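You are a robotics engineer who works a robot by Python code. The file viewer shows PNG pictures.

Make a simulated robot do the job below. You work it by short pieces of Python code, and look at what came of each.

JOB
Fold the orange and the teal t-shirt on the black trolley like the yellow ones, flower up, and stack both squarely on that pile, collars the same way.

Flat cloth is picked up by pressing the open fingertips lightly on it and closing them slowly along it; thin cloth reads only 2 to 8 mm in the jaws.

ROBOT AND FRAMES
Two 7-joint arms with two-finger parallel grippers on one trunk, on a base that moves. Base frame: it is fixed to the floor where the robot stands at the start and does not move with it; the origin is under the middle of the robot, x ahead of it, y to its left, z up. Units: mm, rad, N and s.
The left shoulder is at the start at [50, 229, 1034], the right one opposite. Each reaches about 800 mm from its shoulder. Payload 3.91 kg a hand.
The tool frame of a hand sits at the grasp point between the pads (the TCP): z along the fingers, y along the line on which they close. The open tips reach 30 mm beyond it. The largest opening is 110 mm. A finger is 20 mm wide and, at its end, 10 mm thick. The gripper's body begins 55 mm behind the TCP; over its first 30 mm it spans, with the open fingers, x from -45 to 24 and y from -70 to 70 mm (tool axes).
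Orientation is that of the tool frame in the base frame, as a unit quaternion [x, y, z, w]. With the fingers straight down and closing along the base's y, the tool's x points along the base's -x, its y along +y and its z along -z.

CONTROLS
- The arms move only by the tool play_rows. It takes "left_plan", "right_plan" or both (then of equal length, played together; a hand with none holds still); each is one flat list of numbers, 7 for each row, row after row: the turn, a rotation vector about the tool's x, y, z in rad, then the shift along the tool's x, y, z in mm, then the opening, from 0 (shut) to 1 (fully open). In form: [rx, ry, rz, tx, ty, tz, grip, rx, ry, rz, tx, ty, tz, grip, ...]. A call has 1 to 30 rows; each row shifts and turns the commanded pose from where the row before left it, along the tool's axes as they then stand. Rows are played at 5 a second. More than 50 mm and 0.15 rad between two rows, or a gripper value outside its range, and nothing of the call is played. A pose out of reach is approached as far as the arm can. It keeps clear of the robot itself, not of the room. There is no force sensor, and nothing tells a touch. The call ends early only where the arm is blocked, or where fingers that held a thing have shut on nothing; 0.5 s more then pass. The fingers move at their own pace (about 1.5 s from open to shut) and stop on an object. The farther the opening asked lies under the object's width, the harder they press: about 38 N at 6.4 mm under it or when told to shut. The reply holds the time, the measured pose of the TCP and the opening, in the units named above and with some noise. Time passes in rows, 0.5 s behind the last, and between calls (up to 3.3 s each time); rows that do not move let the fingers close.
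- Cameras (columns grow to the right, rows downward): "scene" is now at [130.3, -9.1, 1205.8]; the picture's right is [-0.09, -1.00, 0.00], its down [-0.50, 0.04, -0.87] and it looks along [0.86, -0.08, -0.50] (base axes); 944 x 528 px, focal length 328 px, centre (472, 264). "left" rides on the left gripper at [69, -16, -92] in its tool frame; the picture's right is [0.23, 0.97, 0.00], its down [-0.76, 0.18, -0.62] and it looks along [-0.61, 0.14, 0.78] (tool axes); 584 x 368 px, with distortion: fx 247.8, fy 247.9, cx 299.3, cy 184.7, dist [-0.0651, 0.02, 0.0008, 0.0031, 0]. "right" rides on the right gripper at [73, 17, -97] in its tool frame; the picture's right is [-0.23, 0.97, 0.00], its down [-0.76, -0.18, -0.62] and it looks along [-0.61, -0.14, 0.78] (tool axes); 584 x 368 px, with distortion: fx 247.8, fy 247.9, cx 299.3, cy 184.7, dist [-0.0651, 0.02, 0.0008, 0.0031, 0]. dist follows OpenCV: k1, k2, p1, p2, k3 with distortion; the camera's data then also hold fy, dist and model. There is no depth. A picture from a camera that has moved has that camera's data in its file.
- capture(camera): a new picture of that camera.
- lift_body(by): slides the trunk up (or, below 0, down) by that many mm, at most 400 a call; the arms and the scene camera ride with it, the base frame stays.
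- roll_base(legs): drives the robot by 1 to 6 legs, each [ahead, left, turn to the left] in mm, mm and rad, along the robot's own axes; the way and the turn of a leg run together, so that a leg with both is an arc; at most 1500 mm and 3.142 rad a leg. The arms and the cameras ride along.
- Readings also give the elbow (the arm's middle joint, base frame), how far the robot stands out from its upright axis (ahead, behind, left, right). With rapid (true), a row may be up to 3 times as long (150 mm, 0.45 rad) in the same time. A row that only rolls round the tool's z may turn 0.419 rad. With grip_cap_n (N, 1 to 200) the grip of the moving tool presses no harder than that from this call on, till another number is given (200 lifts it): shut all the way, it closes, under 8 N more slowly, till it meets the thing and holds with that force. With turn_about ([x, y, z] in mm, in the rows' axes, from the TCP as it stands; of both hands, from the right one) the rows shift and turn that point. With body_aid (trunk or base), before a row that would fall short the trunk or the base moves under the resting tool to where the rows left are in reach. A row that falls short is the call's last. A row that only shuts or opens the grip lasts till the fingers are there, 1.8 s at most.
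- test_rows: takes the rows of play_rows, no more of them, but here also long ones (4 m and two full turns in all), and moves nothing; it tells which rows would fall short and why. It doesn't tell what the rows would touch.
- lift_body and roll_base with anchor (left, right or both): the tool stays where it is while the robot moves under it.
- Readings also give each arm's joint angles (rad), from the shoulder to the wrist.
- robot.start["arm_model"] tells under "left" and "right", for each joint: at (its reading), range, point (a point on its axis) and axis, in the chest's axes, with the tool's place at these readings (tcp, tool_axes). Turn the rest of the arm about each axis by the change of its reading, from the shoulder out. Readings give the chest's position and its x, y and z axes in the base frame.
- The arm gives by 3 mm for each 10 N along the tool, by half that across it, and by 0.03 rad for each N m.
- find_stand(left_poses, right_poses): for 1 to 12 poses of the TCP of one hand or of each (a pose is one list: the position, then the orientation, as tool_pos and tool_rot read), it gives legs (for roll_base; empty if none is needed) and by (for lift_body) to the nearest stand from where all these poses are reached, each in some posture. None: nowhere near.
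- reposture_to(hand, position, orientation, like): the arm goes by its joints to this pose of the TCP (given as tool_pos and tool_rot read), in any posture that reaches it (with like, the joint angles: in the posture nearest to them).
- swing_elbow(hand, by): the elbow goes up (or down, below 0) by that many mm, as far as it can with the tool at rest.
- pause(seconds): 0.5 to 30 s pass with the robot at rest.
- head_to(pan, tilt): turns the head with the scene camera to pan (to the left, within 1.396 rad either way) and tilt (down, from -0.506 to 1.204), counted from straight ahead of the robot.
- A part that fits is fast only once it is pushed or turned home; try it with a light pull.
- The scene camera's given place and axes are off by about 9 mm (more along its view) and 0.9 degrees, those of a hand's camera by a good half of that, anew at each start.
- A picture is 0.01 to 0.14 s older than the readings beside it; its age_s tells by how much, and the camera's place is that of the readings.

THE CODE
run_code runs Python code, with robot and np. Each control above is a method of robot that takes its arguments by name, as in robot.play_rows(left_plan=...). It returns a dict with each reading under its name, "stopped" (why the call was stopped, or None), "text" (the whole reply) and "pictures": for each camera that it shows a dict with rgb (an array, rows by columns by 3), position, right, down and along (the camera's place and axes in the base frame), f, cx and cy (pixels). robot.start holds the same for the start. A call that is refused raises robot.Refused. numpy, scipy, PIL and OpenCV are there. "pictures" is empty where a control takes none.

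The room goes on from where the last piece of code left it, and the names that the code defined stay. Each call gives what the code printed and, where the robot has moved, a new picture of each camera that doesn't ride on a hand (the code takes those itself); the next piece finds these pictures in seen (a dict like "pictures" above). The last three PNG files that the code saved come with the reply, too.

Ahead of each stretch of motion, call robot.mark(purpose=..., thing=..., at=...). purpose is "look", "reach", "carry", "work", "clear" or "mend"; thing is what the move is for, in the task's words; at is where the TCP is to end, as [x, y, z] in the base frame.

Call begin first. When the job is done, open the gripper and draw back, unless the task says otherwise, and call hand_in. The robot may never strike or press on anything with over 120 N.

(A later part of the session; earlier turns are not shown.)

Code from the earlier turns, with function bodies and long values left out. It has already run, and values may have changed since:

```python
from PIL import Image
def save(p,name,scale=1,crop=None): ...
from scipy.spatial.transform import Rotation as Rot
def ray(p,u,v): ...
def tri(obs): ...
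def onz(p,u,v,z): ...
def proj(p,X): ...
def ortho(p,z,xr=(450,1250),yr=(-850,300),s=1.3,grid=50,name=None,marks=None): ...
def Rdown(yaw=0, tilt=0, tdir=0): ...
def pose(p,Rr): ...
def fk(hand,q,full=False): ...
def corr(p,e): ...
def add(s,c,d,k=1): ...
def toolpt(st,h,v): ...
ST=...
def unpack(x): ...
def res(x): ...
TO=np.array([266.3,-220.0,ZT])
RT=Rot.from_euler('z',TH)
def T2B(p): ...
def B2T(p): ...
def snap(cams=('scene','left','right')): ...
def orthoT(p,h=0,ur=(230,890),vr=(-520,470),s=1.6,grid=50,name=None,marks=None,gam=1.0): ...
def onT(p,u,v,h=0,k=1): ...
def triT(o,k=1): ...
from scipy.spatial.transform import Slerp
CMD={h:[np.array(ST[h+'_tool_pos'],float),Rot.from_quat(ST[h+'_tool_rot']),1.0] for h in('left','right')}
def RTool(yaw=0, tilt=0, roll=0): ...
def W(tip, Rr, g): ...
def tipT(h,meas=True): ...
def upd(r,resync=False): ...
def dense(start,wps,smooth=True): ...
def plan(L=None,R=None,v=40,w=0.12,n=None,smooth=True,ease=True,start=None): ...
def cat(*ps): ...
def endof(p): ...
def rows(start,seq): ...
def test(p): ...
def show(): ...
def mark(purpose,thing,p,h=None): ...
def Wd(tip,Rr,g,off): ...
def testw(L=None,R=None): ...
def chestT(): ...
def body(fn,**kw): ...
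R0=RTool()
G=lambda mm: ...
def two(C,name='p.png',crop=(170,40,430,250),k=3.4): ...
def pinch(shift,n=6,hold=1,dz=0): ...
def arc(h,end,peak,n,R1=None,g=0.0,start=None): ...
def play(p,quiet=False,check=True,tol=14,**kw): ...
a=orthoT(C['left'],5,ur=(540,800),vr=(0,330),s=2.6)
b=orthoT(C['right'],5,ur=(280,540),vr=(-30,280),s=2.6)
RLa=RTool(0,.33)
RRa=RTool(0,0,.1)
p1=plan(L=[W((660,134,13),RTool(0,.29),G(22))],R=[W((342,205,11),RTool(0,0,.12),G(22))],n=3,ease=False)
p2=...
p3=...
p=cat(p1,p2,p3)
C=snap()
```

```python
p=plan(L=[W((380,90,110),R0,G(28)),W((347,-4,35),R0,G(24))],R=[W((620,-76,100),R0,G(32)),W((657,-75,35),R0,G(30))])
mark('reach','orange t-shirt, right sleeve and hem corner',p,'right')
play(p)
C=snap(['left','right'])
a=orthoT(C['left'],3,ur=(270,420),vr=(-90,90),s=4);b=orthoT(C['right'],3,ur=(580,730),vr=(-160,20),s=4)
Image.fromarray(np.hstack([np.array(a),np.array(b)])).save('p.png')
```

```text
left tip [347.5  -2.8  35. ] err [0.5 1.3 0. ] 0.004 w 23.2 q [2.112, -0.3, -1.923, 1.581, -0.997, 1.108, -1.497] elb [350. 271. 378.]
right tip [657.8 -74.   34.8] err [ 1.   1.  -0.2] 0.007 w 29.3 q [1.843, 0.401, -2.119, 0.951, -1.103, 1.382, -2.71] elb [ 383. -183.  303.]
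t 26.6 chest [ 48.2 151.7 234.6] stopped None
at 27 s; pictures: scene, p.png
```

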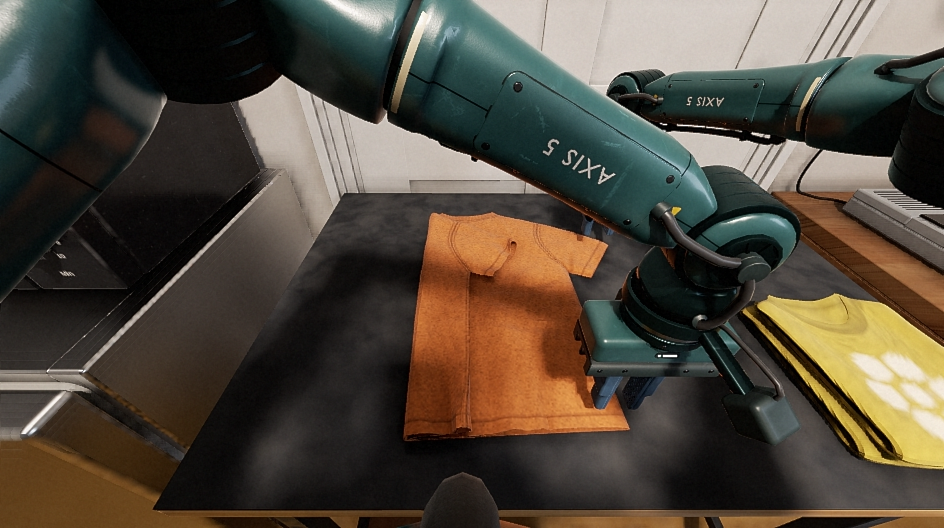

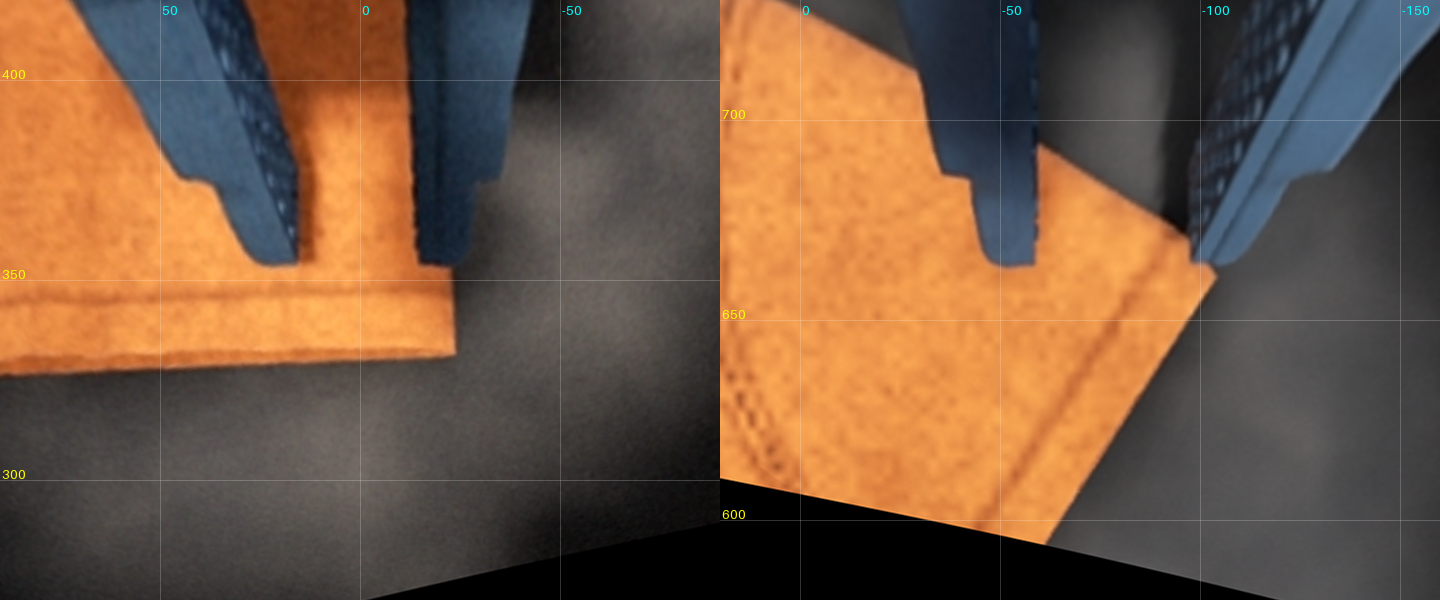

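```python
p=plan(L=[W((347,-8,1),R0,G(24))],R=[W((656,-79,1),R0,G(30))],v=14)
play(p)
p=pinch({'left':(0,11),'right':(0,14)},n=5,hold=2)
mark('work','fold the right side of the orange t-shirt in',p,'right')
play(p)
assert ST['left_width']>2 and ST['right_width']>2
p={'right':arc('right',(657,164,16),117,13,RTool(0,.3)),'left':arc('left',(347,76,13),44,13,RTool(0,0,-.12))}
mark('work','fold the right side of the orange t-shirt in',p,'right')
play(p)
C=snap(['left','right'])
a=orthoT(C['left'],5,ur=(280,540),vr=(-30,280),s=2.6);b=orthoT(C['right'],5,ur=(540,800),vr=(-30,280),s=2.6)
Image.fromarray(np.hstack([np.array(a),np.array(b)])).save('p.png');two(C,'q.png')
```

```text
left tip [346.7  -7.    4.5] err [-0.3  1.1  3.5] 0.003 w 23.2 q [2.019, -0.326, -1.948, 1.562, -1.086, 1.094, -1.457] elb [360. 264. 353.]
right tip [657.  -78.8   4.3] err [1.  0.3 3.3] 0.004 w 29.3 q [1.792, 0.412, -2.126, 0.958, -1.126, 1.326, -2.709] elb [ 385. -185.  288.]
t 27.8 chest [ 47.5 152.  234.9] stopped None
left tip [347.    2.2   4.7] err [-0.1 -0.7  3.7] 0.007 w 3.4 q [2.03, -0.295, -1.951, 1.609, -1.098, 1.079, -1.443] elb [362. 273. 357.]
right tip [657.5 -65.6   4.3] err [ 1.4 -0.5  3.3] 0.008 w 0.0 q [1.792, 0.391, -2.122, 0.965, -1.131, 1.321, -2.676] elb [ 386. -179.  289.]
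t 29.3 chest [ 47.5 151.6 234.6] stopped None
Traceback (most recent call last):
  File "code24", line 7, in <module>
    assert ST['left_width']>2 and ST['right_width']>2
           ^^^^^^^^^^^^^^^^^^^^^^^^^^^^^^^^^^^^^^^^^^
AssertionError
at 29 s; pictures: scene
```

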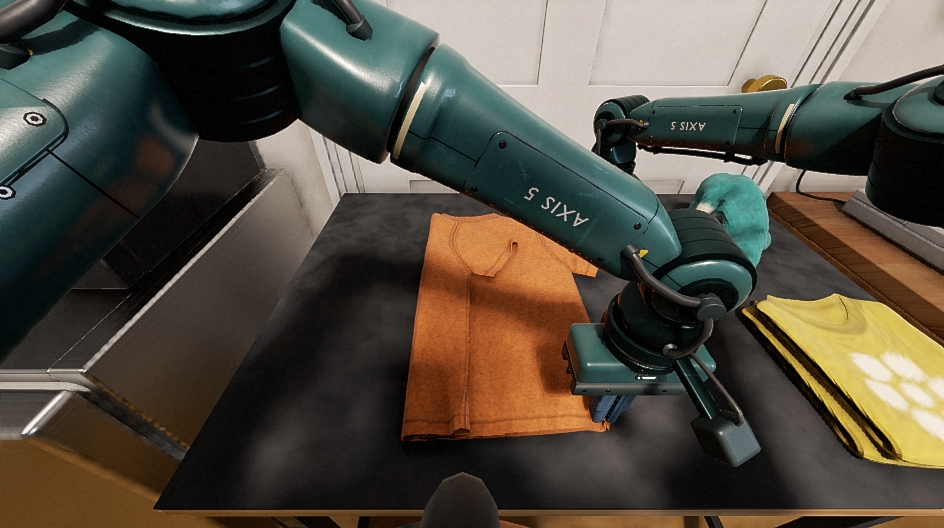

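```python
C=snap(['left','right']);two(C,'q.png');save(C['right'],'r.png',2)
```

```text
at 29 s; pictures: q.png, r.png
```

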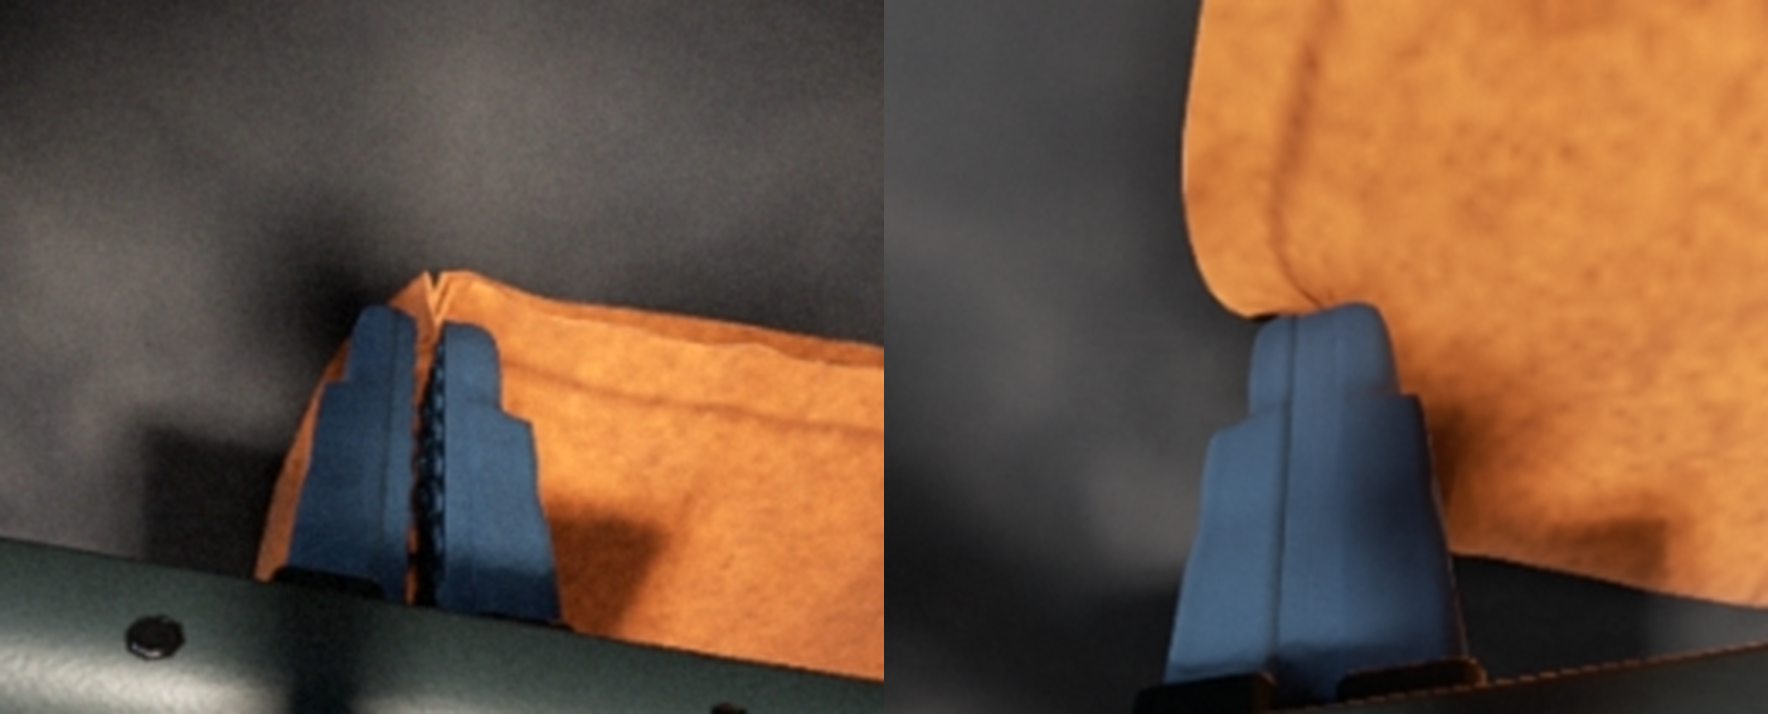

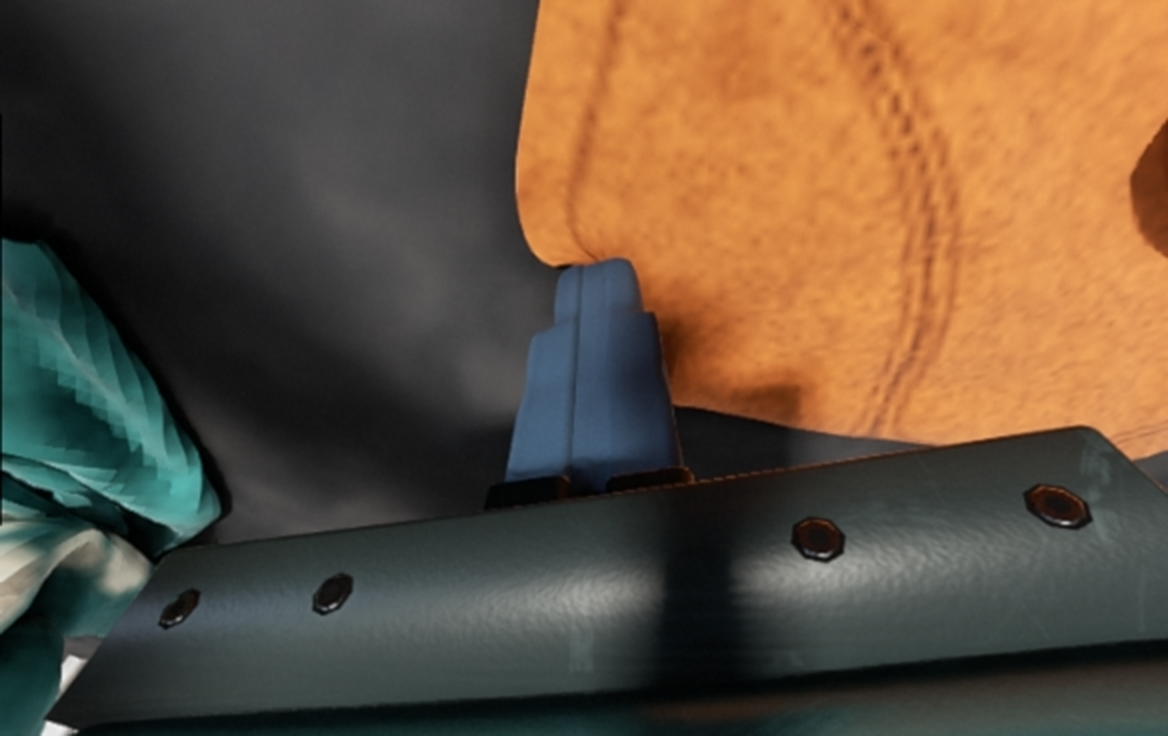

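```python
p=plan(R=[W((656,-67,12),R0,G(14)),W((655,-71,14),R0,G(44))],n=5)
mark('mend','right sleeve of the orange t-shirt',p,'right')
play(p)
C=snap(['right']);orthoT(C['right'],3,ur=(580,730),vr=(-160,20),s=4,name='p.png')
```

```text
left tip [347.1   2.3   4.7] err [-0.  -0.5  3.7] 0.007 w 3.4 q [2.03, -0.295, -1.951, 1.609, -1.098, 1.079, -1.443] elb [362. 273. 357.]
right tip [655.8 -70.6  15. ] err [0.8 0.6 1. ] 0.006 w 44.1 q [1.812, 0.403, -2.117, 0.97, -1.129, 1.346, -2.683] elb [ 385. -182.  294.]
t 30.5 chest [ 47.8 151.7 234.6] stopped None
at 31 s; pictures: scene, p.png
```

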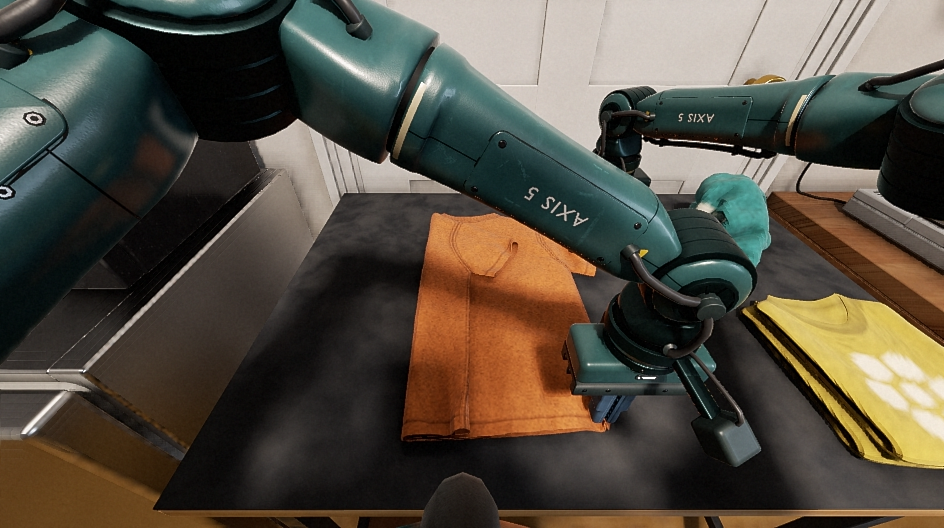

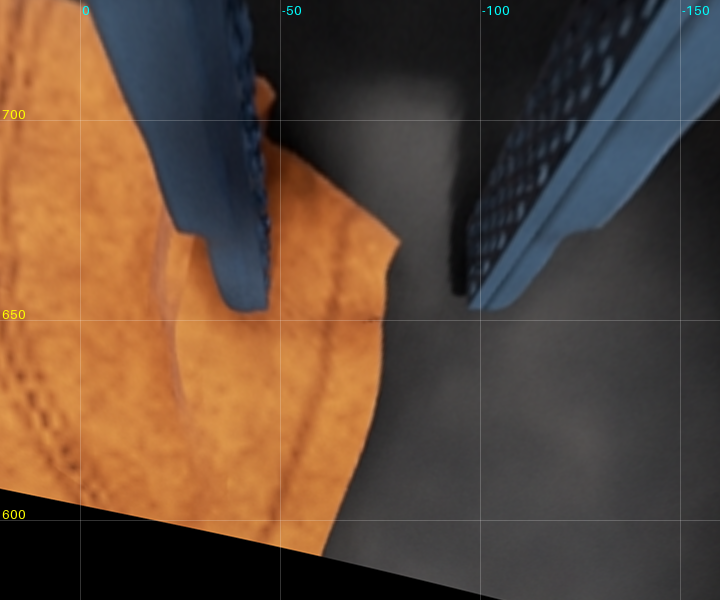

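```python
p=plan(R=[W((657,-50,13),R0,G(40)),W((658,-49,-1),R0,G(40))],v=12,smooth=6)
mark('mend','right sleeve of the orange t-shirt',p,'right')
play(p)
p=pinch({'right':(0,0)},n=7,hold=2)
play(p)
C=snap(['left','right']);two(C,'q.png')
```

```text
left tip [347.    2.6   4.7] err [-0.1 -0.3  3.7] 0.007 w 3.4 q [2.03, -0.295, -1.953, 1.609, -1.1, 1.079, -1.443] elb [362. 273. 357.]
right tip [658.5 -48.2   5.2] err [0.5 0.9 6.2] 0.004 w 40.7 q [1.78, 0.354, -2.103, 0.941, -1.131, 1.333, -2.656] elb [ 390. -168.  287.]
t 31.8 chest [ 47.1 151.7 234.8] stopped None
left tip [346.8   3.    4.7] err [-0.4  0.1  3.7] 0.007 w 3.4 q [2.03, -0.295, -1.951, 1.609, -1.098, 1.079, -1.443] elb [362. 273. 357.]
right tip [659.5 -46.5   5. ] err [1.4 2.3 6. ] 0.009 w 4.9 q [1.78, 0.356, -2.098, 0.944, -1.133, 1.328, -2.658] elb [ 391. -169.  286.]
t 39.7 chest [ 47.2 152.  234.6] stopped None
at 40 s; pictures: scene, q.png
```

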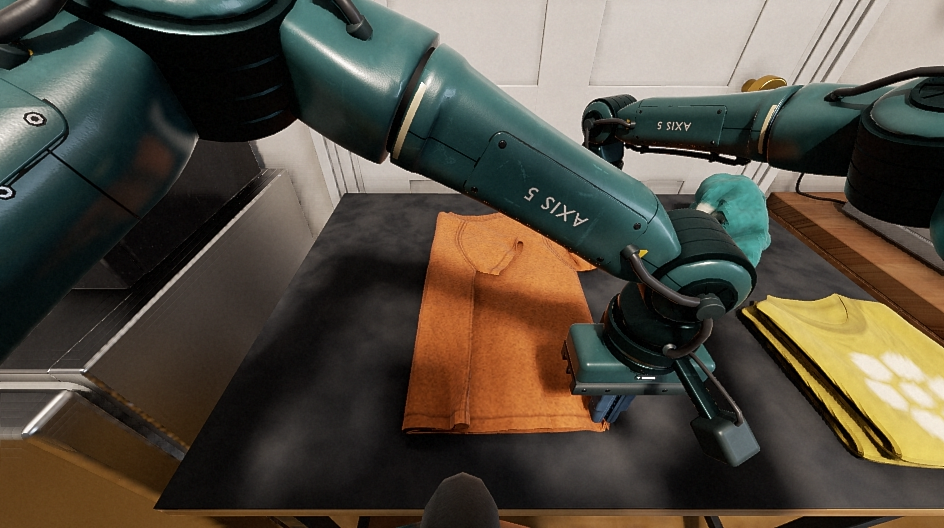

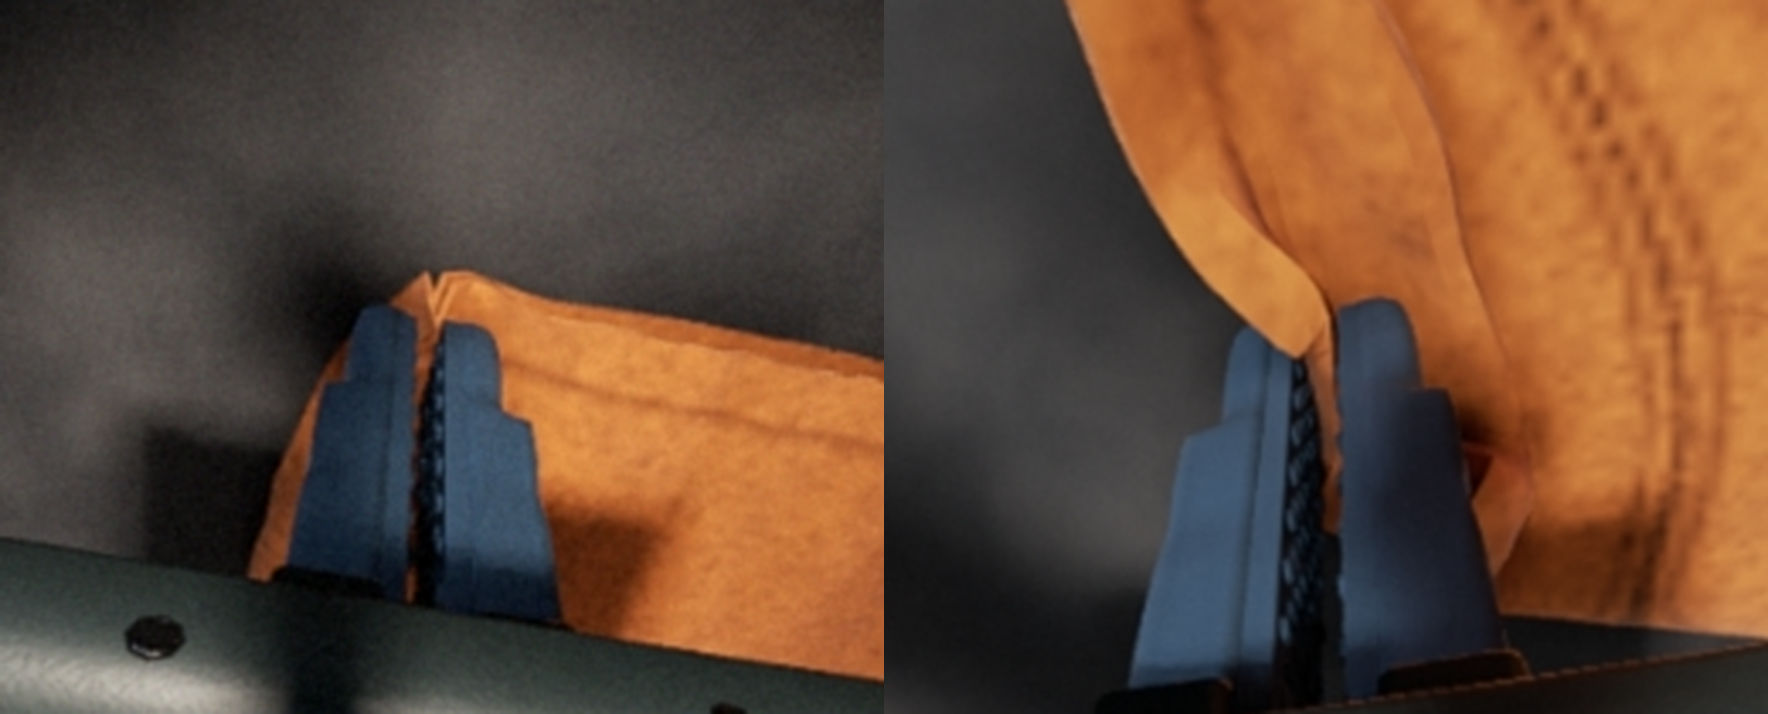

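```python
C=snap();orthoT(C['scene'],5,name='o.png',vr=(-150,300),s=1.8);orthoT(C['right'],4,ur=(540,800),vr=(-130,250),s=3,name='p.png')
```

```text
at 40 s; pictures: o.png, p.png
```

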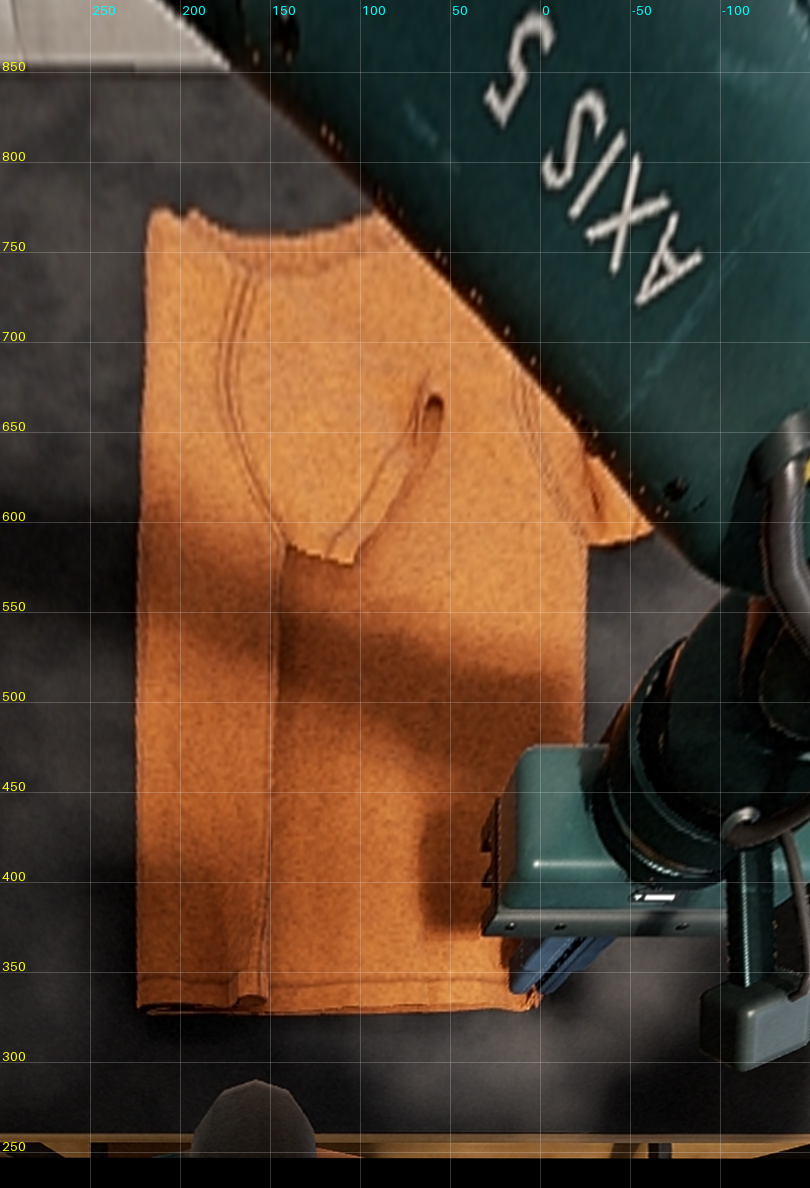

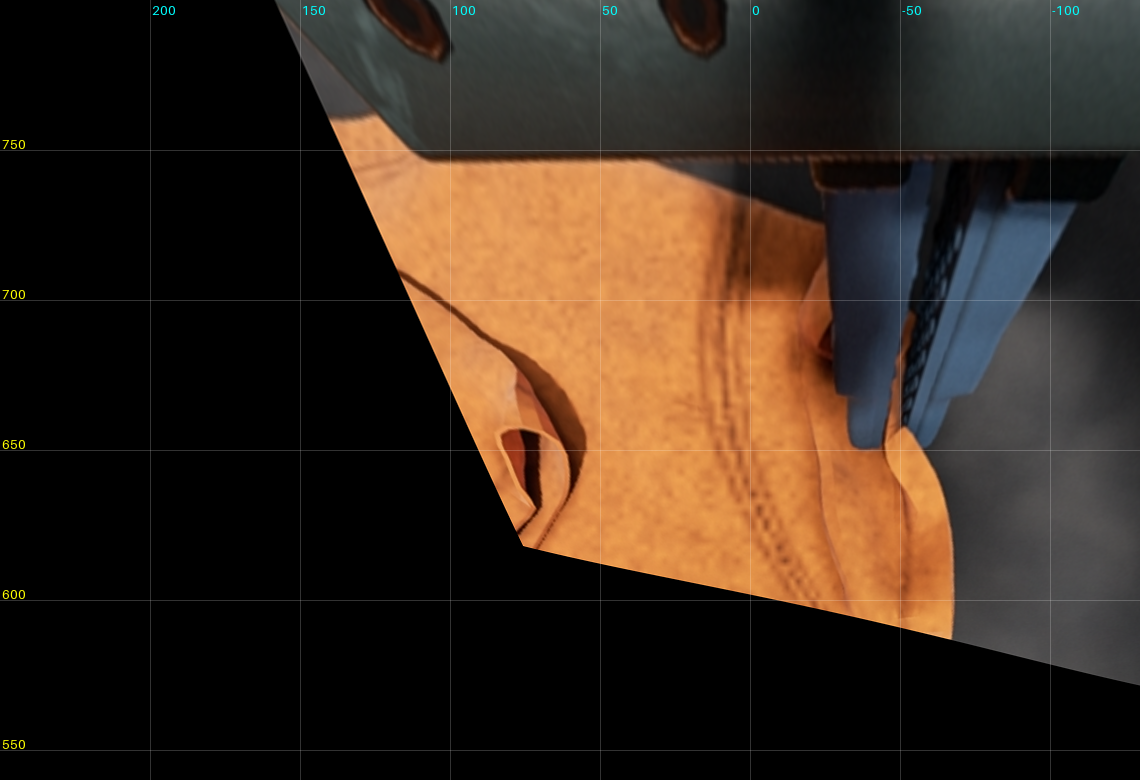

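```python
def pinch(shift,n=6,hold=1,dz=0):
    p={}
    for h,s in shift.items():
        a=CMD[h];d=RT.apply([s[0],s[1],dz])
        p[h]=[[a[0]+d*min(1,(i+1)/n)+np.array([0,0,0.12*(i+1)]),a[1],a[2]*max(0,1-(i+1)/n)] for i in range(n+hold)]
    return p
p={'right':arc('right',(659,147,18),106,13,RTool(0,.3)),'left':arc('left',(347,79,13),42,13,RTool(0,0,-.12))}
mark('work','fold the right side of the orange t-shirt in',p,'right')
play(p)
C=snap(['left','right'])
a=orthoT(C['left'],5,ur=(280,540),vr=(-30,280),s=2.6);b=orthoT(C['right'],5,ur=(540,800),vr=(-30,280),s=2.6)
Image.fromarray(np.hstack([np.array(a),np.array(b)])).save('p.png');two(C,'q.png')
```

```text
left tip [347.6  79.9  13.5] err [0.6 0.8 0.5] 0.005 w 3.0 q [2.08, 0.01, -1.991, 1.965, -1.222, 0.92, -1.388] elb [373. 366. 379.]
right tip [659.3 147.6  17.7] err [ 0.3  0.7 -0.3] 0.002 w 3.4 q [1.857, 0.014, -2.136, 1.073, -1.292, 1.073, -2.15] elb [399. -64. 312.]
t 42.8 chest [ 48.1 151.6 235.1] stopped None
at 43 s; pictures: scene, p.png, q.png
```

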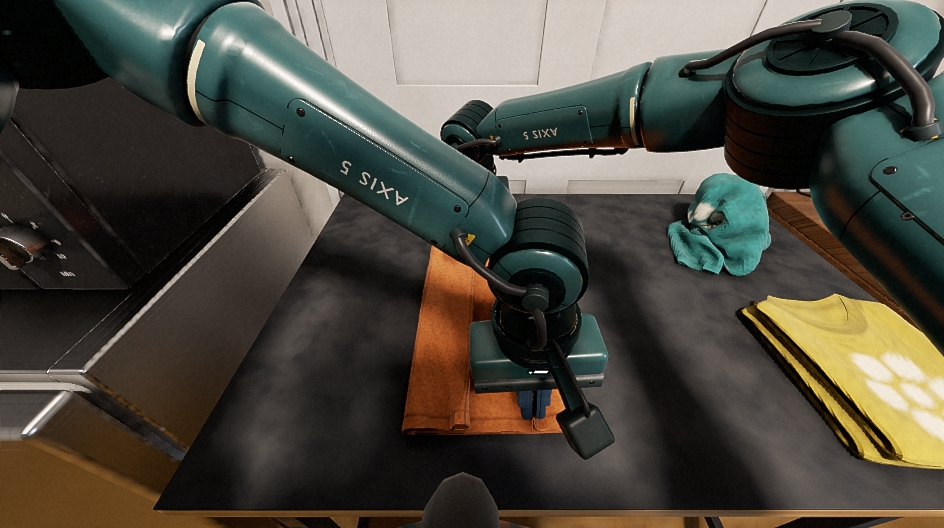

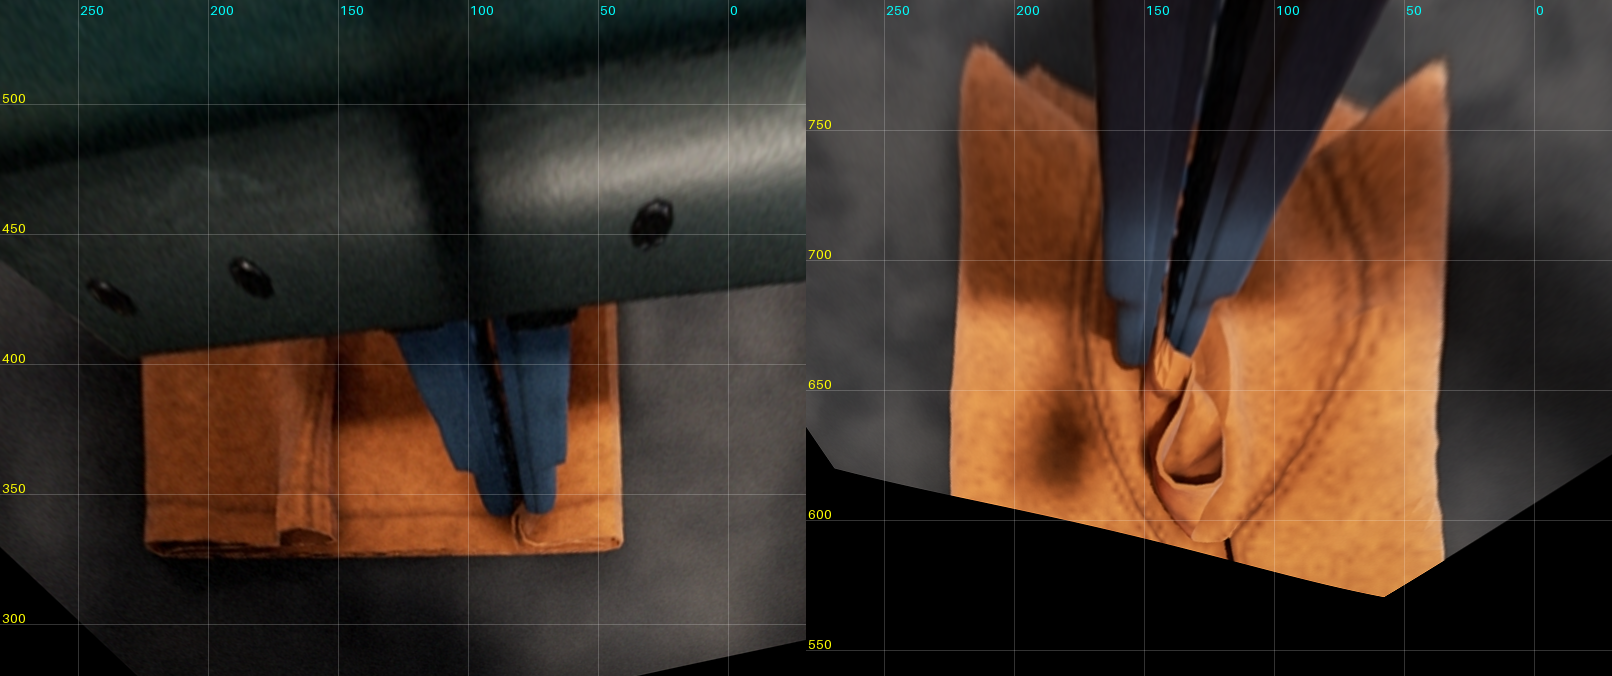

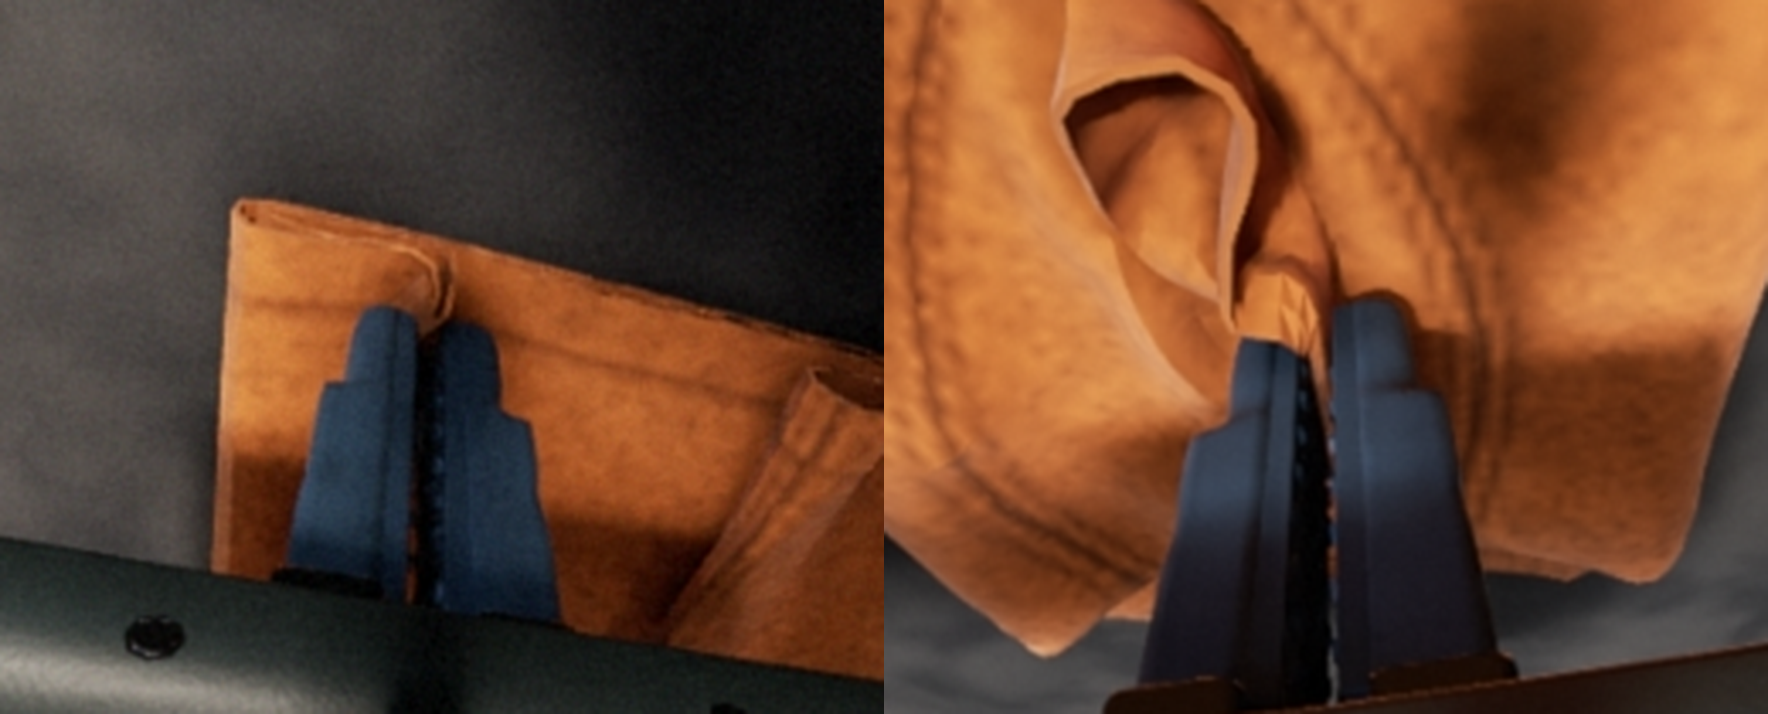

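```python
RRa=RTool(0,.33);RLa=RTool(0,0,-.1)
p0=plan(R=[W((659,160,18),RRa,0)],L=[W((347,85,13),RLa,0)],n=2,ease=False)
p1=plan(R=[W((659,169,17),RRa,G(22))],L=[W((347,94,12),RLa,G(22))],n=3,ease=False,start=endof(p0))
p2=plan(R=[W((658,202,16),RRa,G(24))],L=[W((347,118,12),RLa,G(24))],v=14,ease=False,start=endof(p1))
p3=plan(R=[W((650,205,65),RRa,G(30)),W((600,20,130),RTool(0,.3),G(50))],L=[W((350,190,70),R0,G(34)),W((540,290,130),RTool(0,.2),G(50))],start=endof(p2))
p=cat(p0,p1,p2,p3)
mark('clear','orange t-shirt, right side',p,'right')
play(p)
C=snap();orthoT(C['scene'],7,name='o.png',vr=(-100,350),s=2);save(C['right'],'r.png',2);save(C['left'],'l.png',2)
```

```text
left tip [541.2 290.2 130.1] err [1.2 0.3 0.1] 0.005 w 50.2 q [2.227, 0.552, -2.079, 1.737, -1.215, 1.271, -2.114] elb [320. 529. 393.]
right tip [600.9  20.4 129.7] err [ 0.9  0.5 -0.4] 0.006 w 50.2 q [2.206, 0.449, -2.147, 1.566, -1.244, 1.169, -2.18] elb [ 336. -197.  395.]
t 47.6 chest [ 48.  151.8 233.9] stopped None
at 48 s; pictures: scene, o.png, r.png, l.png
```

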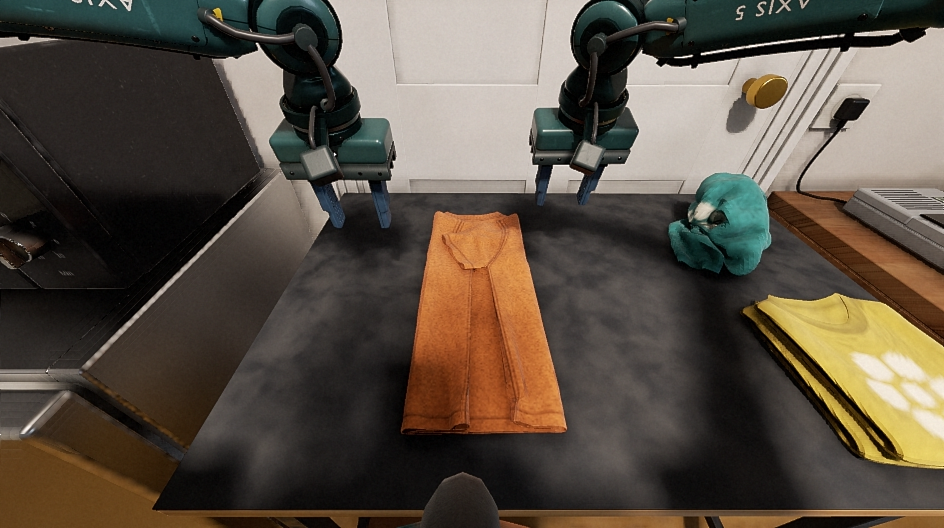

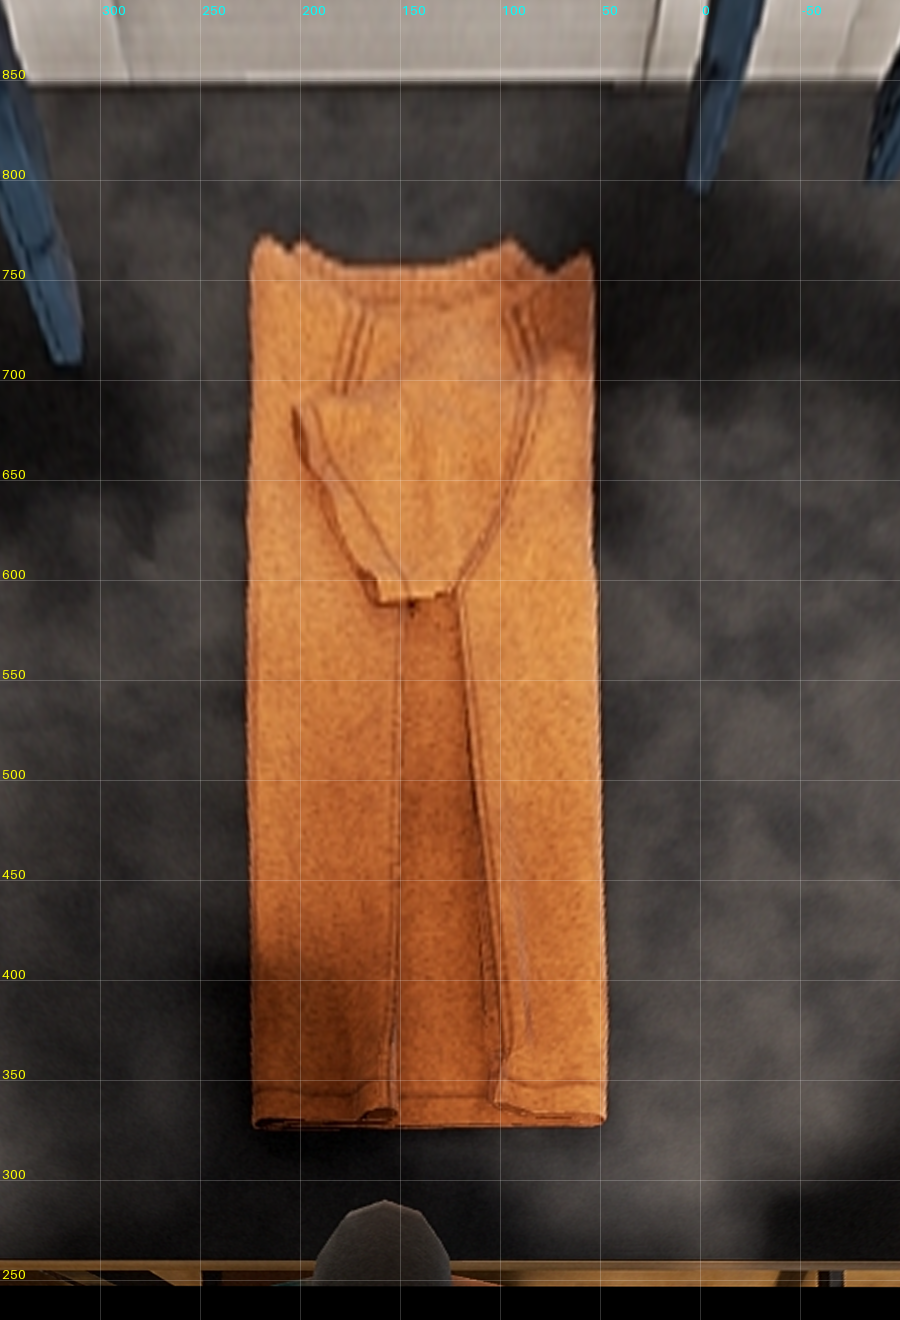

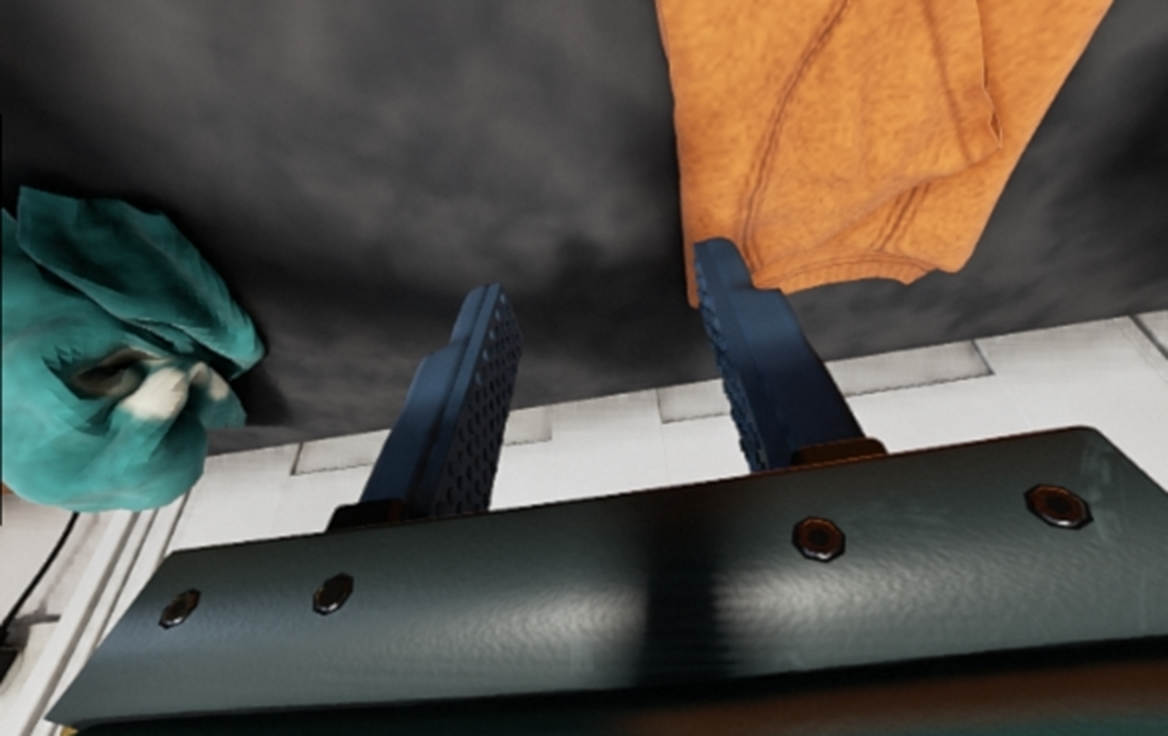

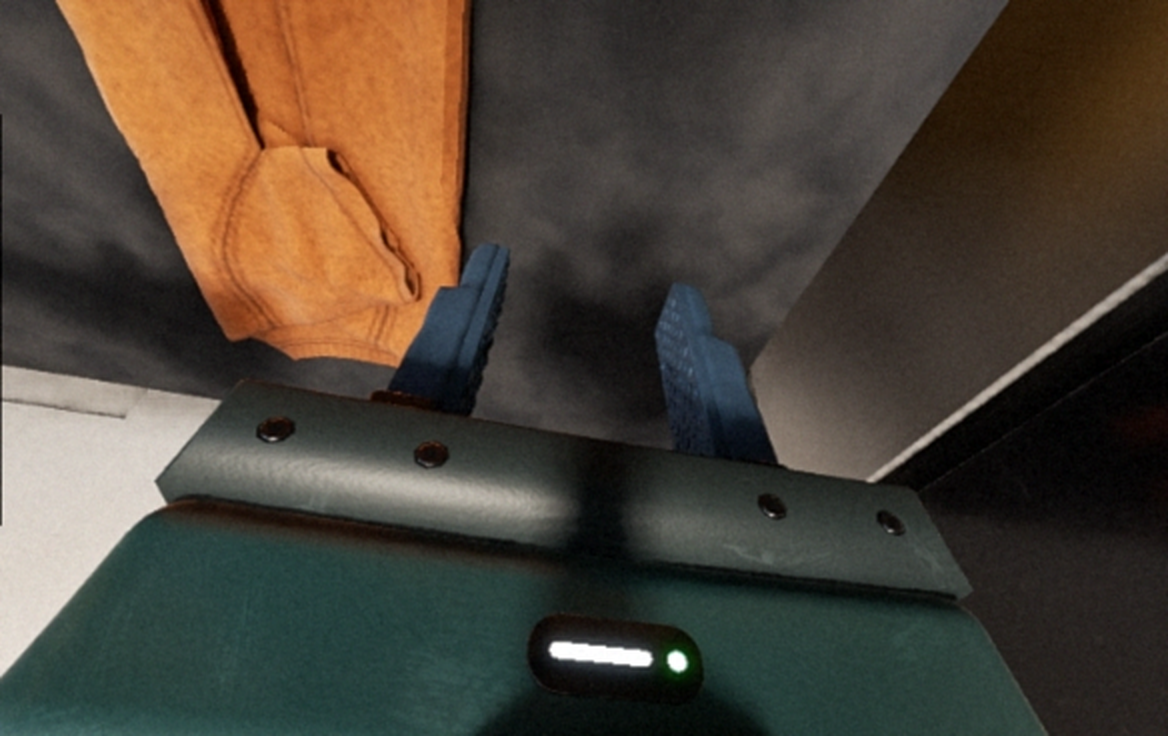

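```python
def lowpt(Rr):
    xz=Rr.apply([1,0,0])[2]
    return np.array([-9.0*np.clip(xz/0.1,-1,1),0,30])
def Wc(pt,Rr,g): return [T2B(pt)-Rr.apply(lowpt(Rr)),Rr,g]
def conT(h):
    Rr=Rot.from_quat(ST[h+'_tool_rot']);return B2T(np.array(ST[h+'_tool_pos'])+Rr.apply(lowpt(Rr))).round(1)
def arcc(h,end,peak,n,R1=None,g=0.0,start=None):
    a=(start or CMD)[h];s=B2T(a[0]+a[1].apply(lowpt(a[1])));end=np.array(end,float);R1=R1 or a[1]
    sl=Slerp([0,1],Rot.concatenate([a[1],R1]));seq=[]
    vel=np.ones(n);vel[0]=vel[-1]=.5;ts=np.cumsum(vel)/vel.sum()
    for t in np.minimum(ts,1):
        k=(1-np.cos(np.pi*t))/2;q=s+(end-s)*k;q[2]+=(peak-(s[2]+end[2])/2)*np.sin(np.pi*t)
        seq.append(Wc(q,sl((k+t)/2),g))
    return seq
RLc=RTool(2.19,-.55);RRc=RTool(-2.19,-.55)
pa=plan(L=[W((630,290,120),RTool(1.2,-.2),G(48)),Wc((728,201,45),RLc,G(44))],R=[W((640,-15,120),RTool(-1.2,-.2),G(48)),Wc((722,75,45),RRc,G(44))],w=.135)
print(len(pa['left']),test(pa))
pb=plan(L=[Wc((728,201,3),RLc,G(44))],R=[Wc((722,75,3),RRc,G(44))],n=1,start=endof(pa))
st=endof(pb)
pc={'left':arcc('left',(384,201,22),150,16,RTool(1.05,-.45),start=st),'right':arcc('right',(388,75,22),150,16,RTool(-1.05,-.45),start=st)}
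sub=lambda p,k:{h:s[k-1::k]+([s[-1]] if len(s)%k else []) for h,s in p.items()}
print(test(cat(sub(pa,2),pb,pc)))
```

```text
19 every row is in reach
every row is in reach
at 48 s; pictures: scene
```

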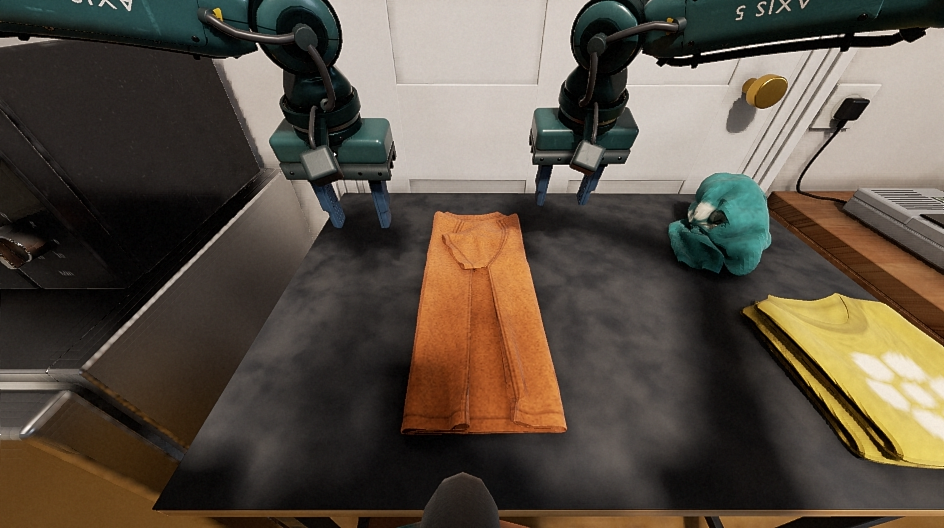

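```python
mark('reach','shoulders of the orange t-shirt',pa,'left')
play(pa)
C=snap(['left','right'])
def fing(h,pt,Rr,w):
    y=B2T(TO+Rr.apply([0,1,0]));return [np.array(pt)+y*s for s in(-w/2-8,-w/2,w/2,w/2+8)]
mk=fing('left',(728,201,8),RLc,44)+fing('right',(722,75,8),RRc,44)
a=orthoT(C['left'],9,ur=(640,800),vr=(30,260),s=4,marks=mk);b=orthoT(C['right'],9,ur=(640,800),vr=(20,250),s=4,marks=mk)
Image.fromarray(np.hstack([np.array(a),np.array(b)])).save('p.png')
```

```text
left tip [732.6 194.6  50. ] err [ 0.2 -0.1  0.3] 0.002 w 44.1 q [1.792, 0.173, -2.152, 0.813, -0.731, 0.869, -0.578] elb [401. 418. 292.]
right tip [727.5  81.8  50.2] err [1.1 0.6 0.5] 0.004 w 44.1 q [1.836, 0.244, -2.211, 0.902, -0.682, 0.838, -0.613] elb [ 395. -136.  304.]
t 52.0 chest [ 48.  151.7 235.2] stopped None
at 52 s; pictures: scene, p.png
```

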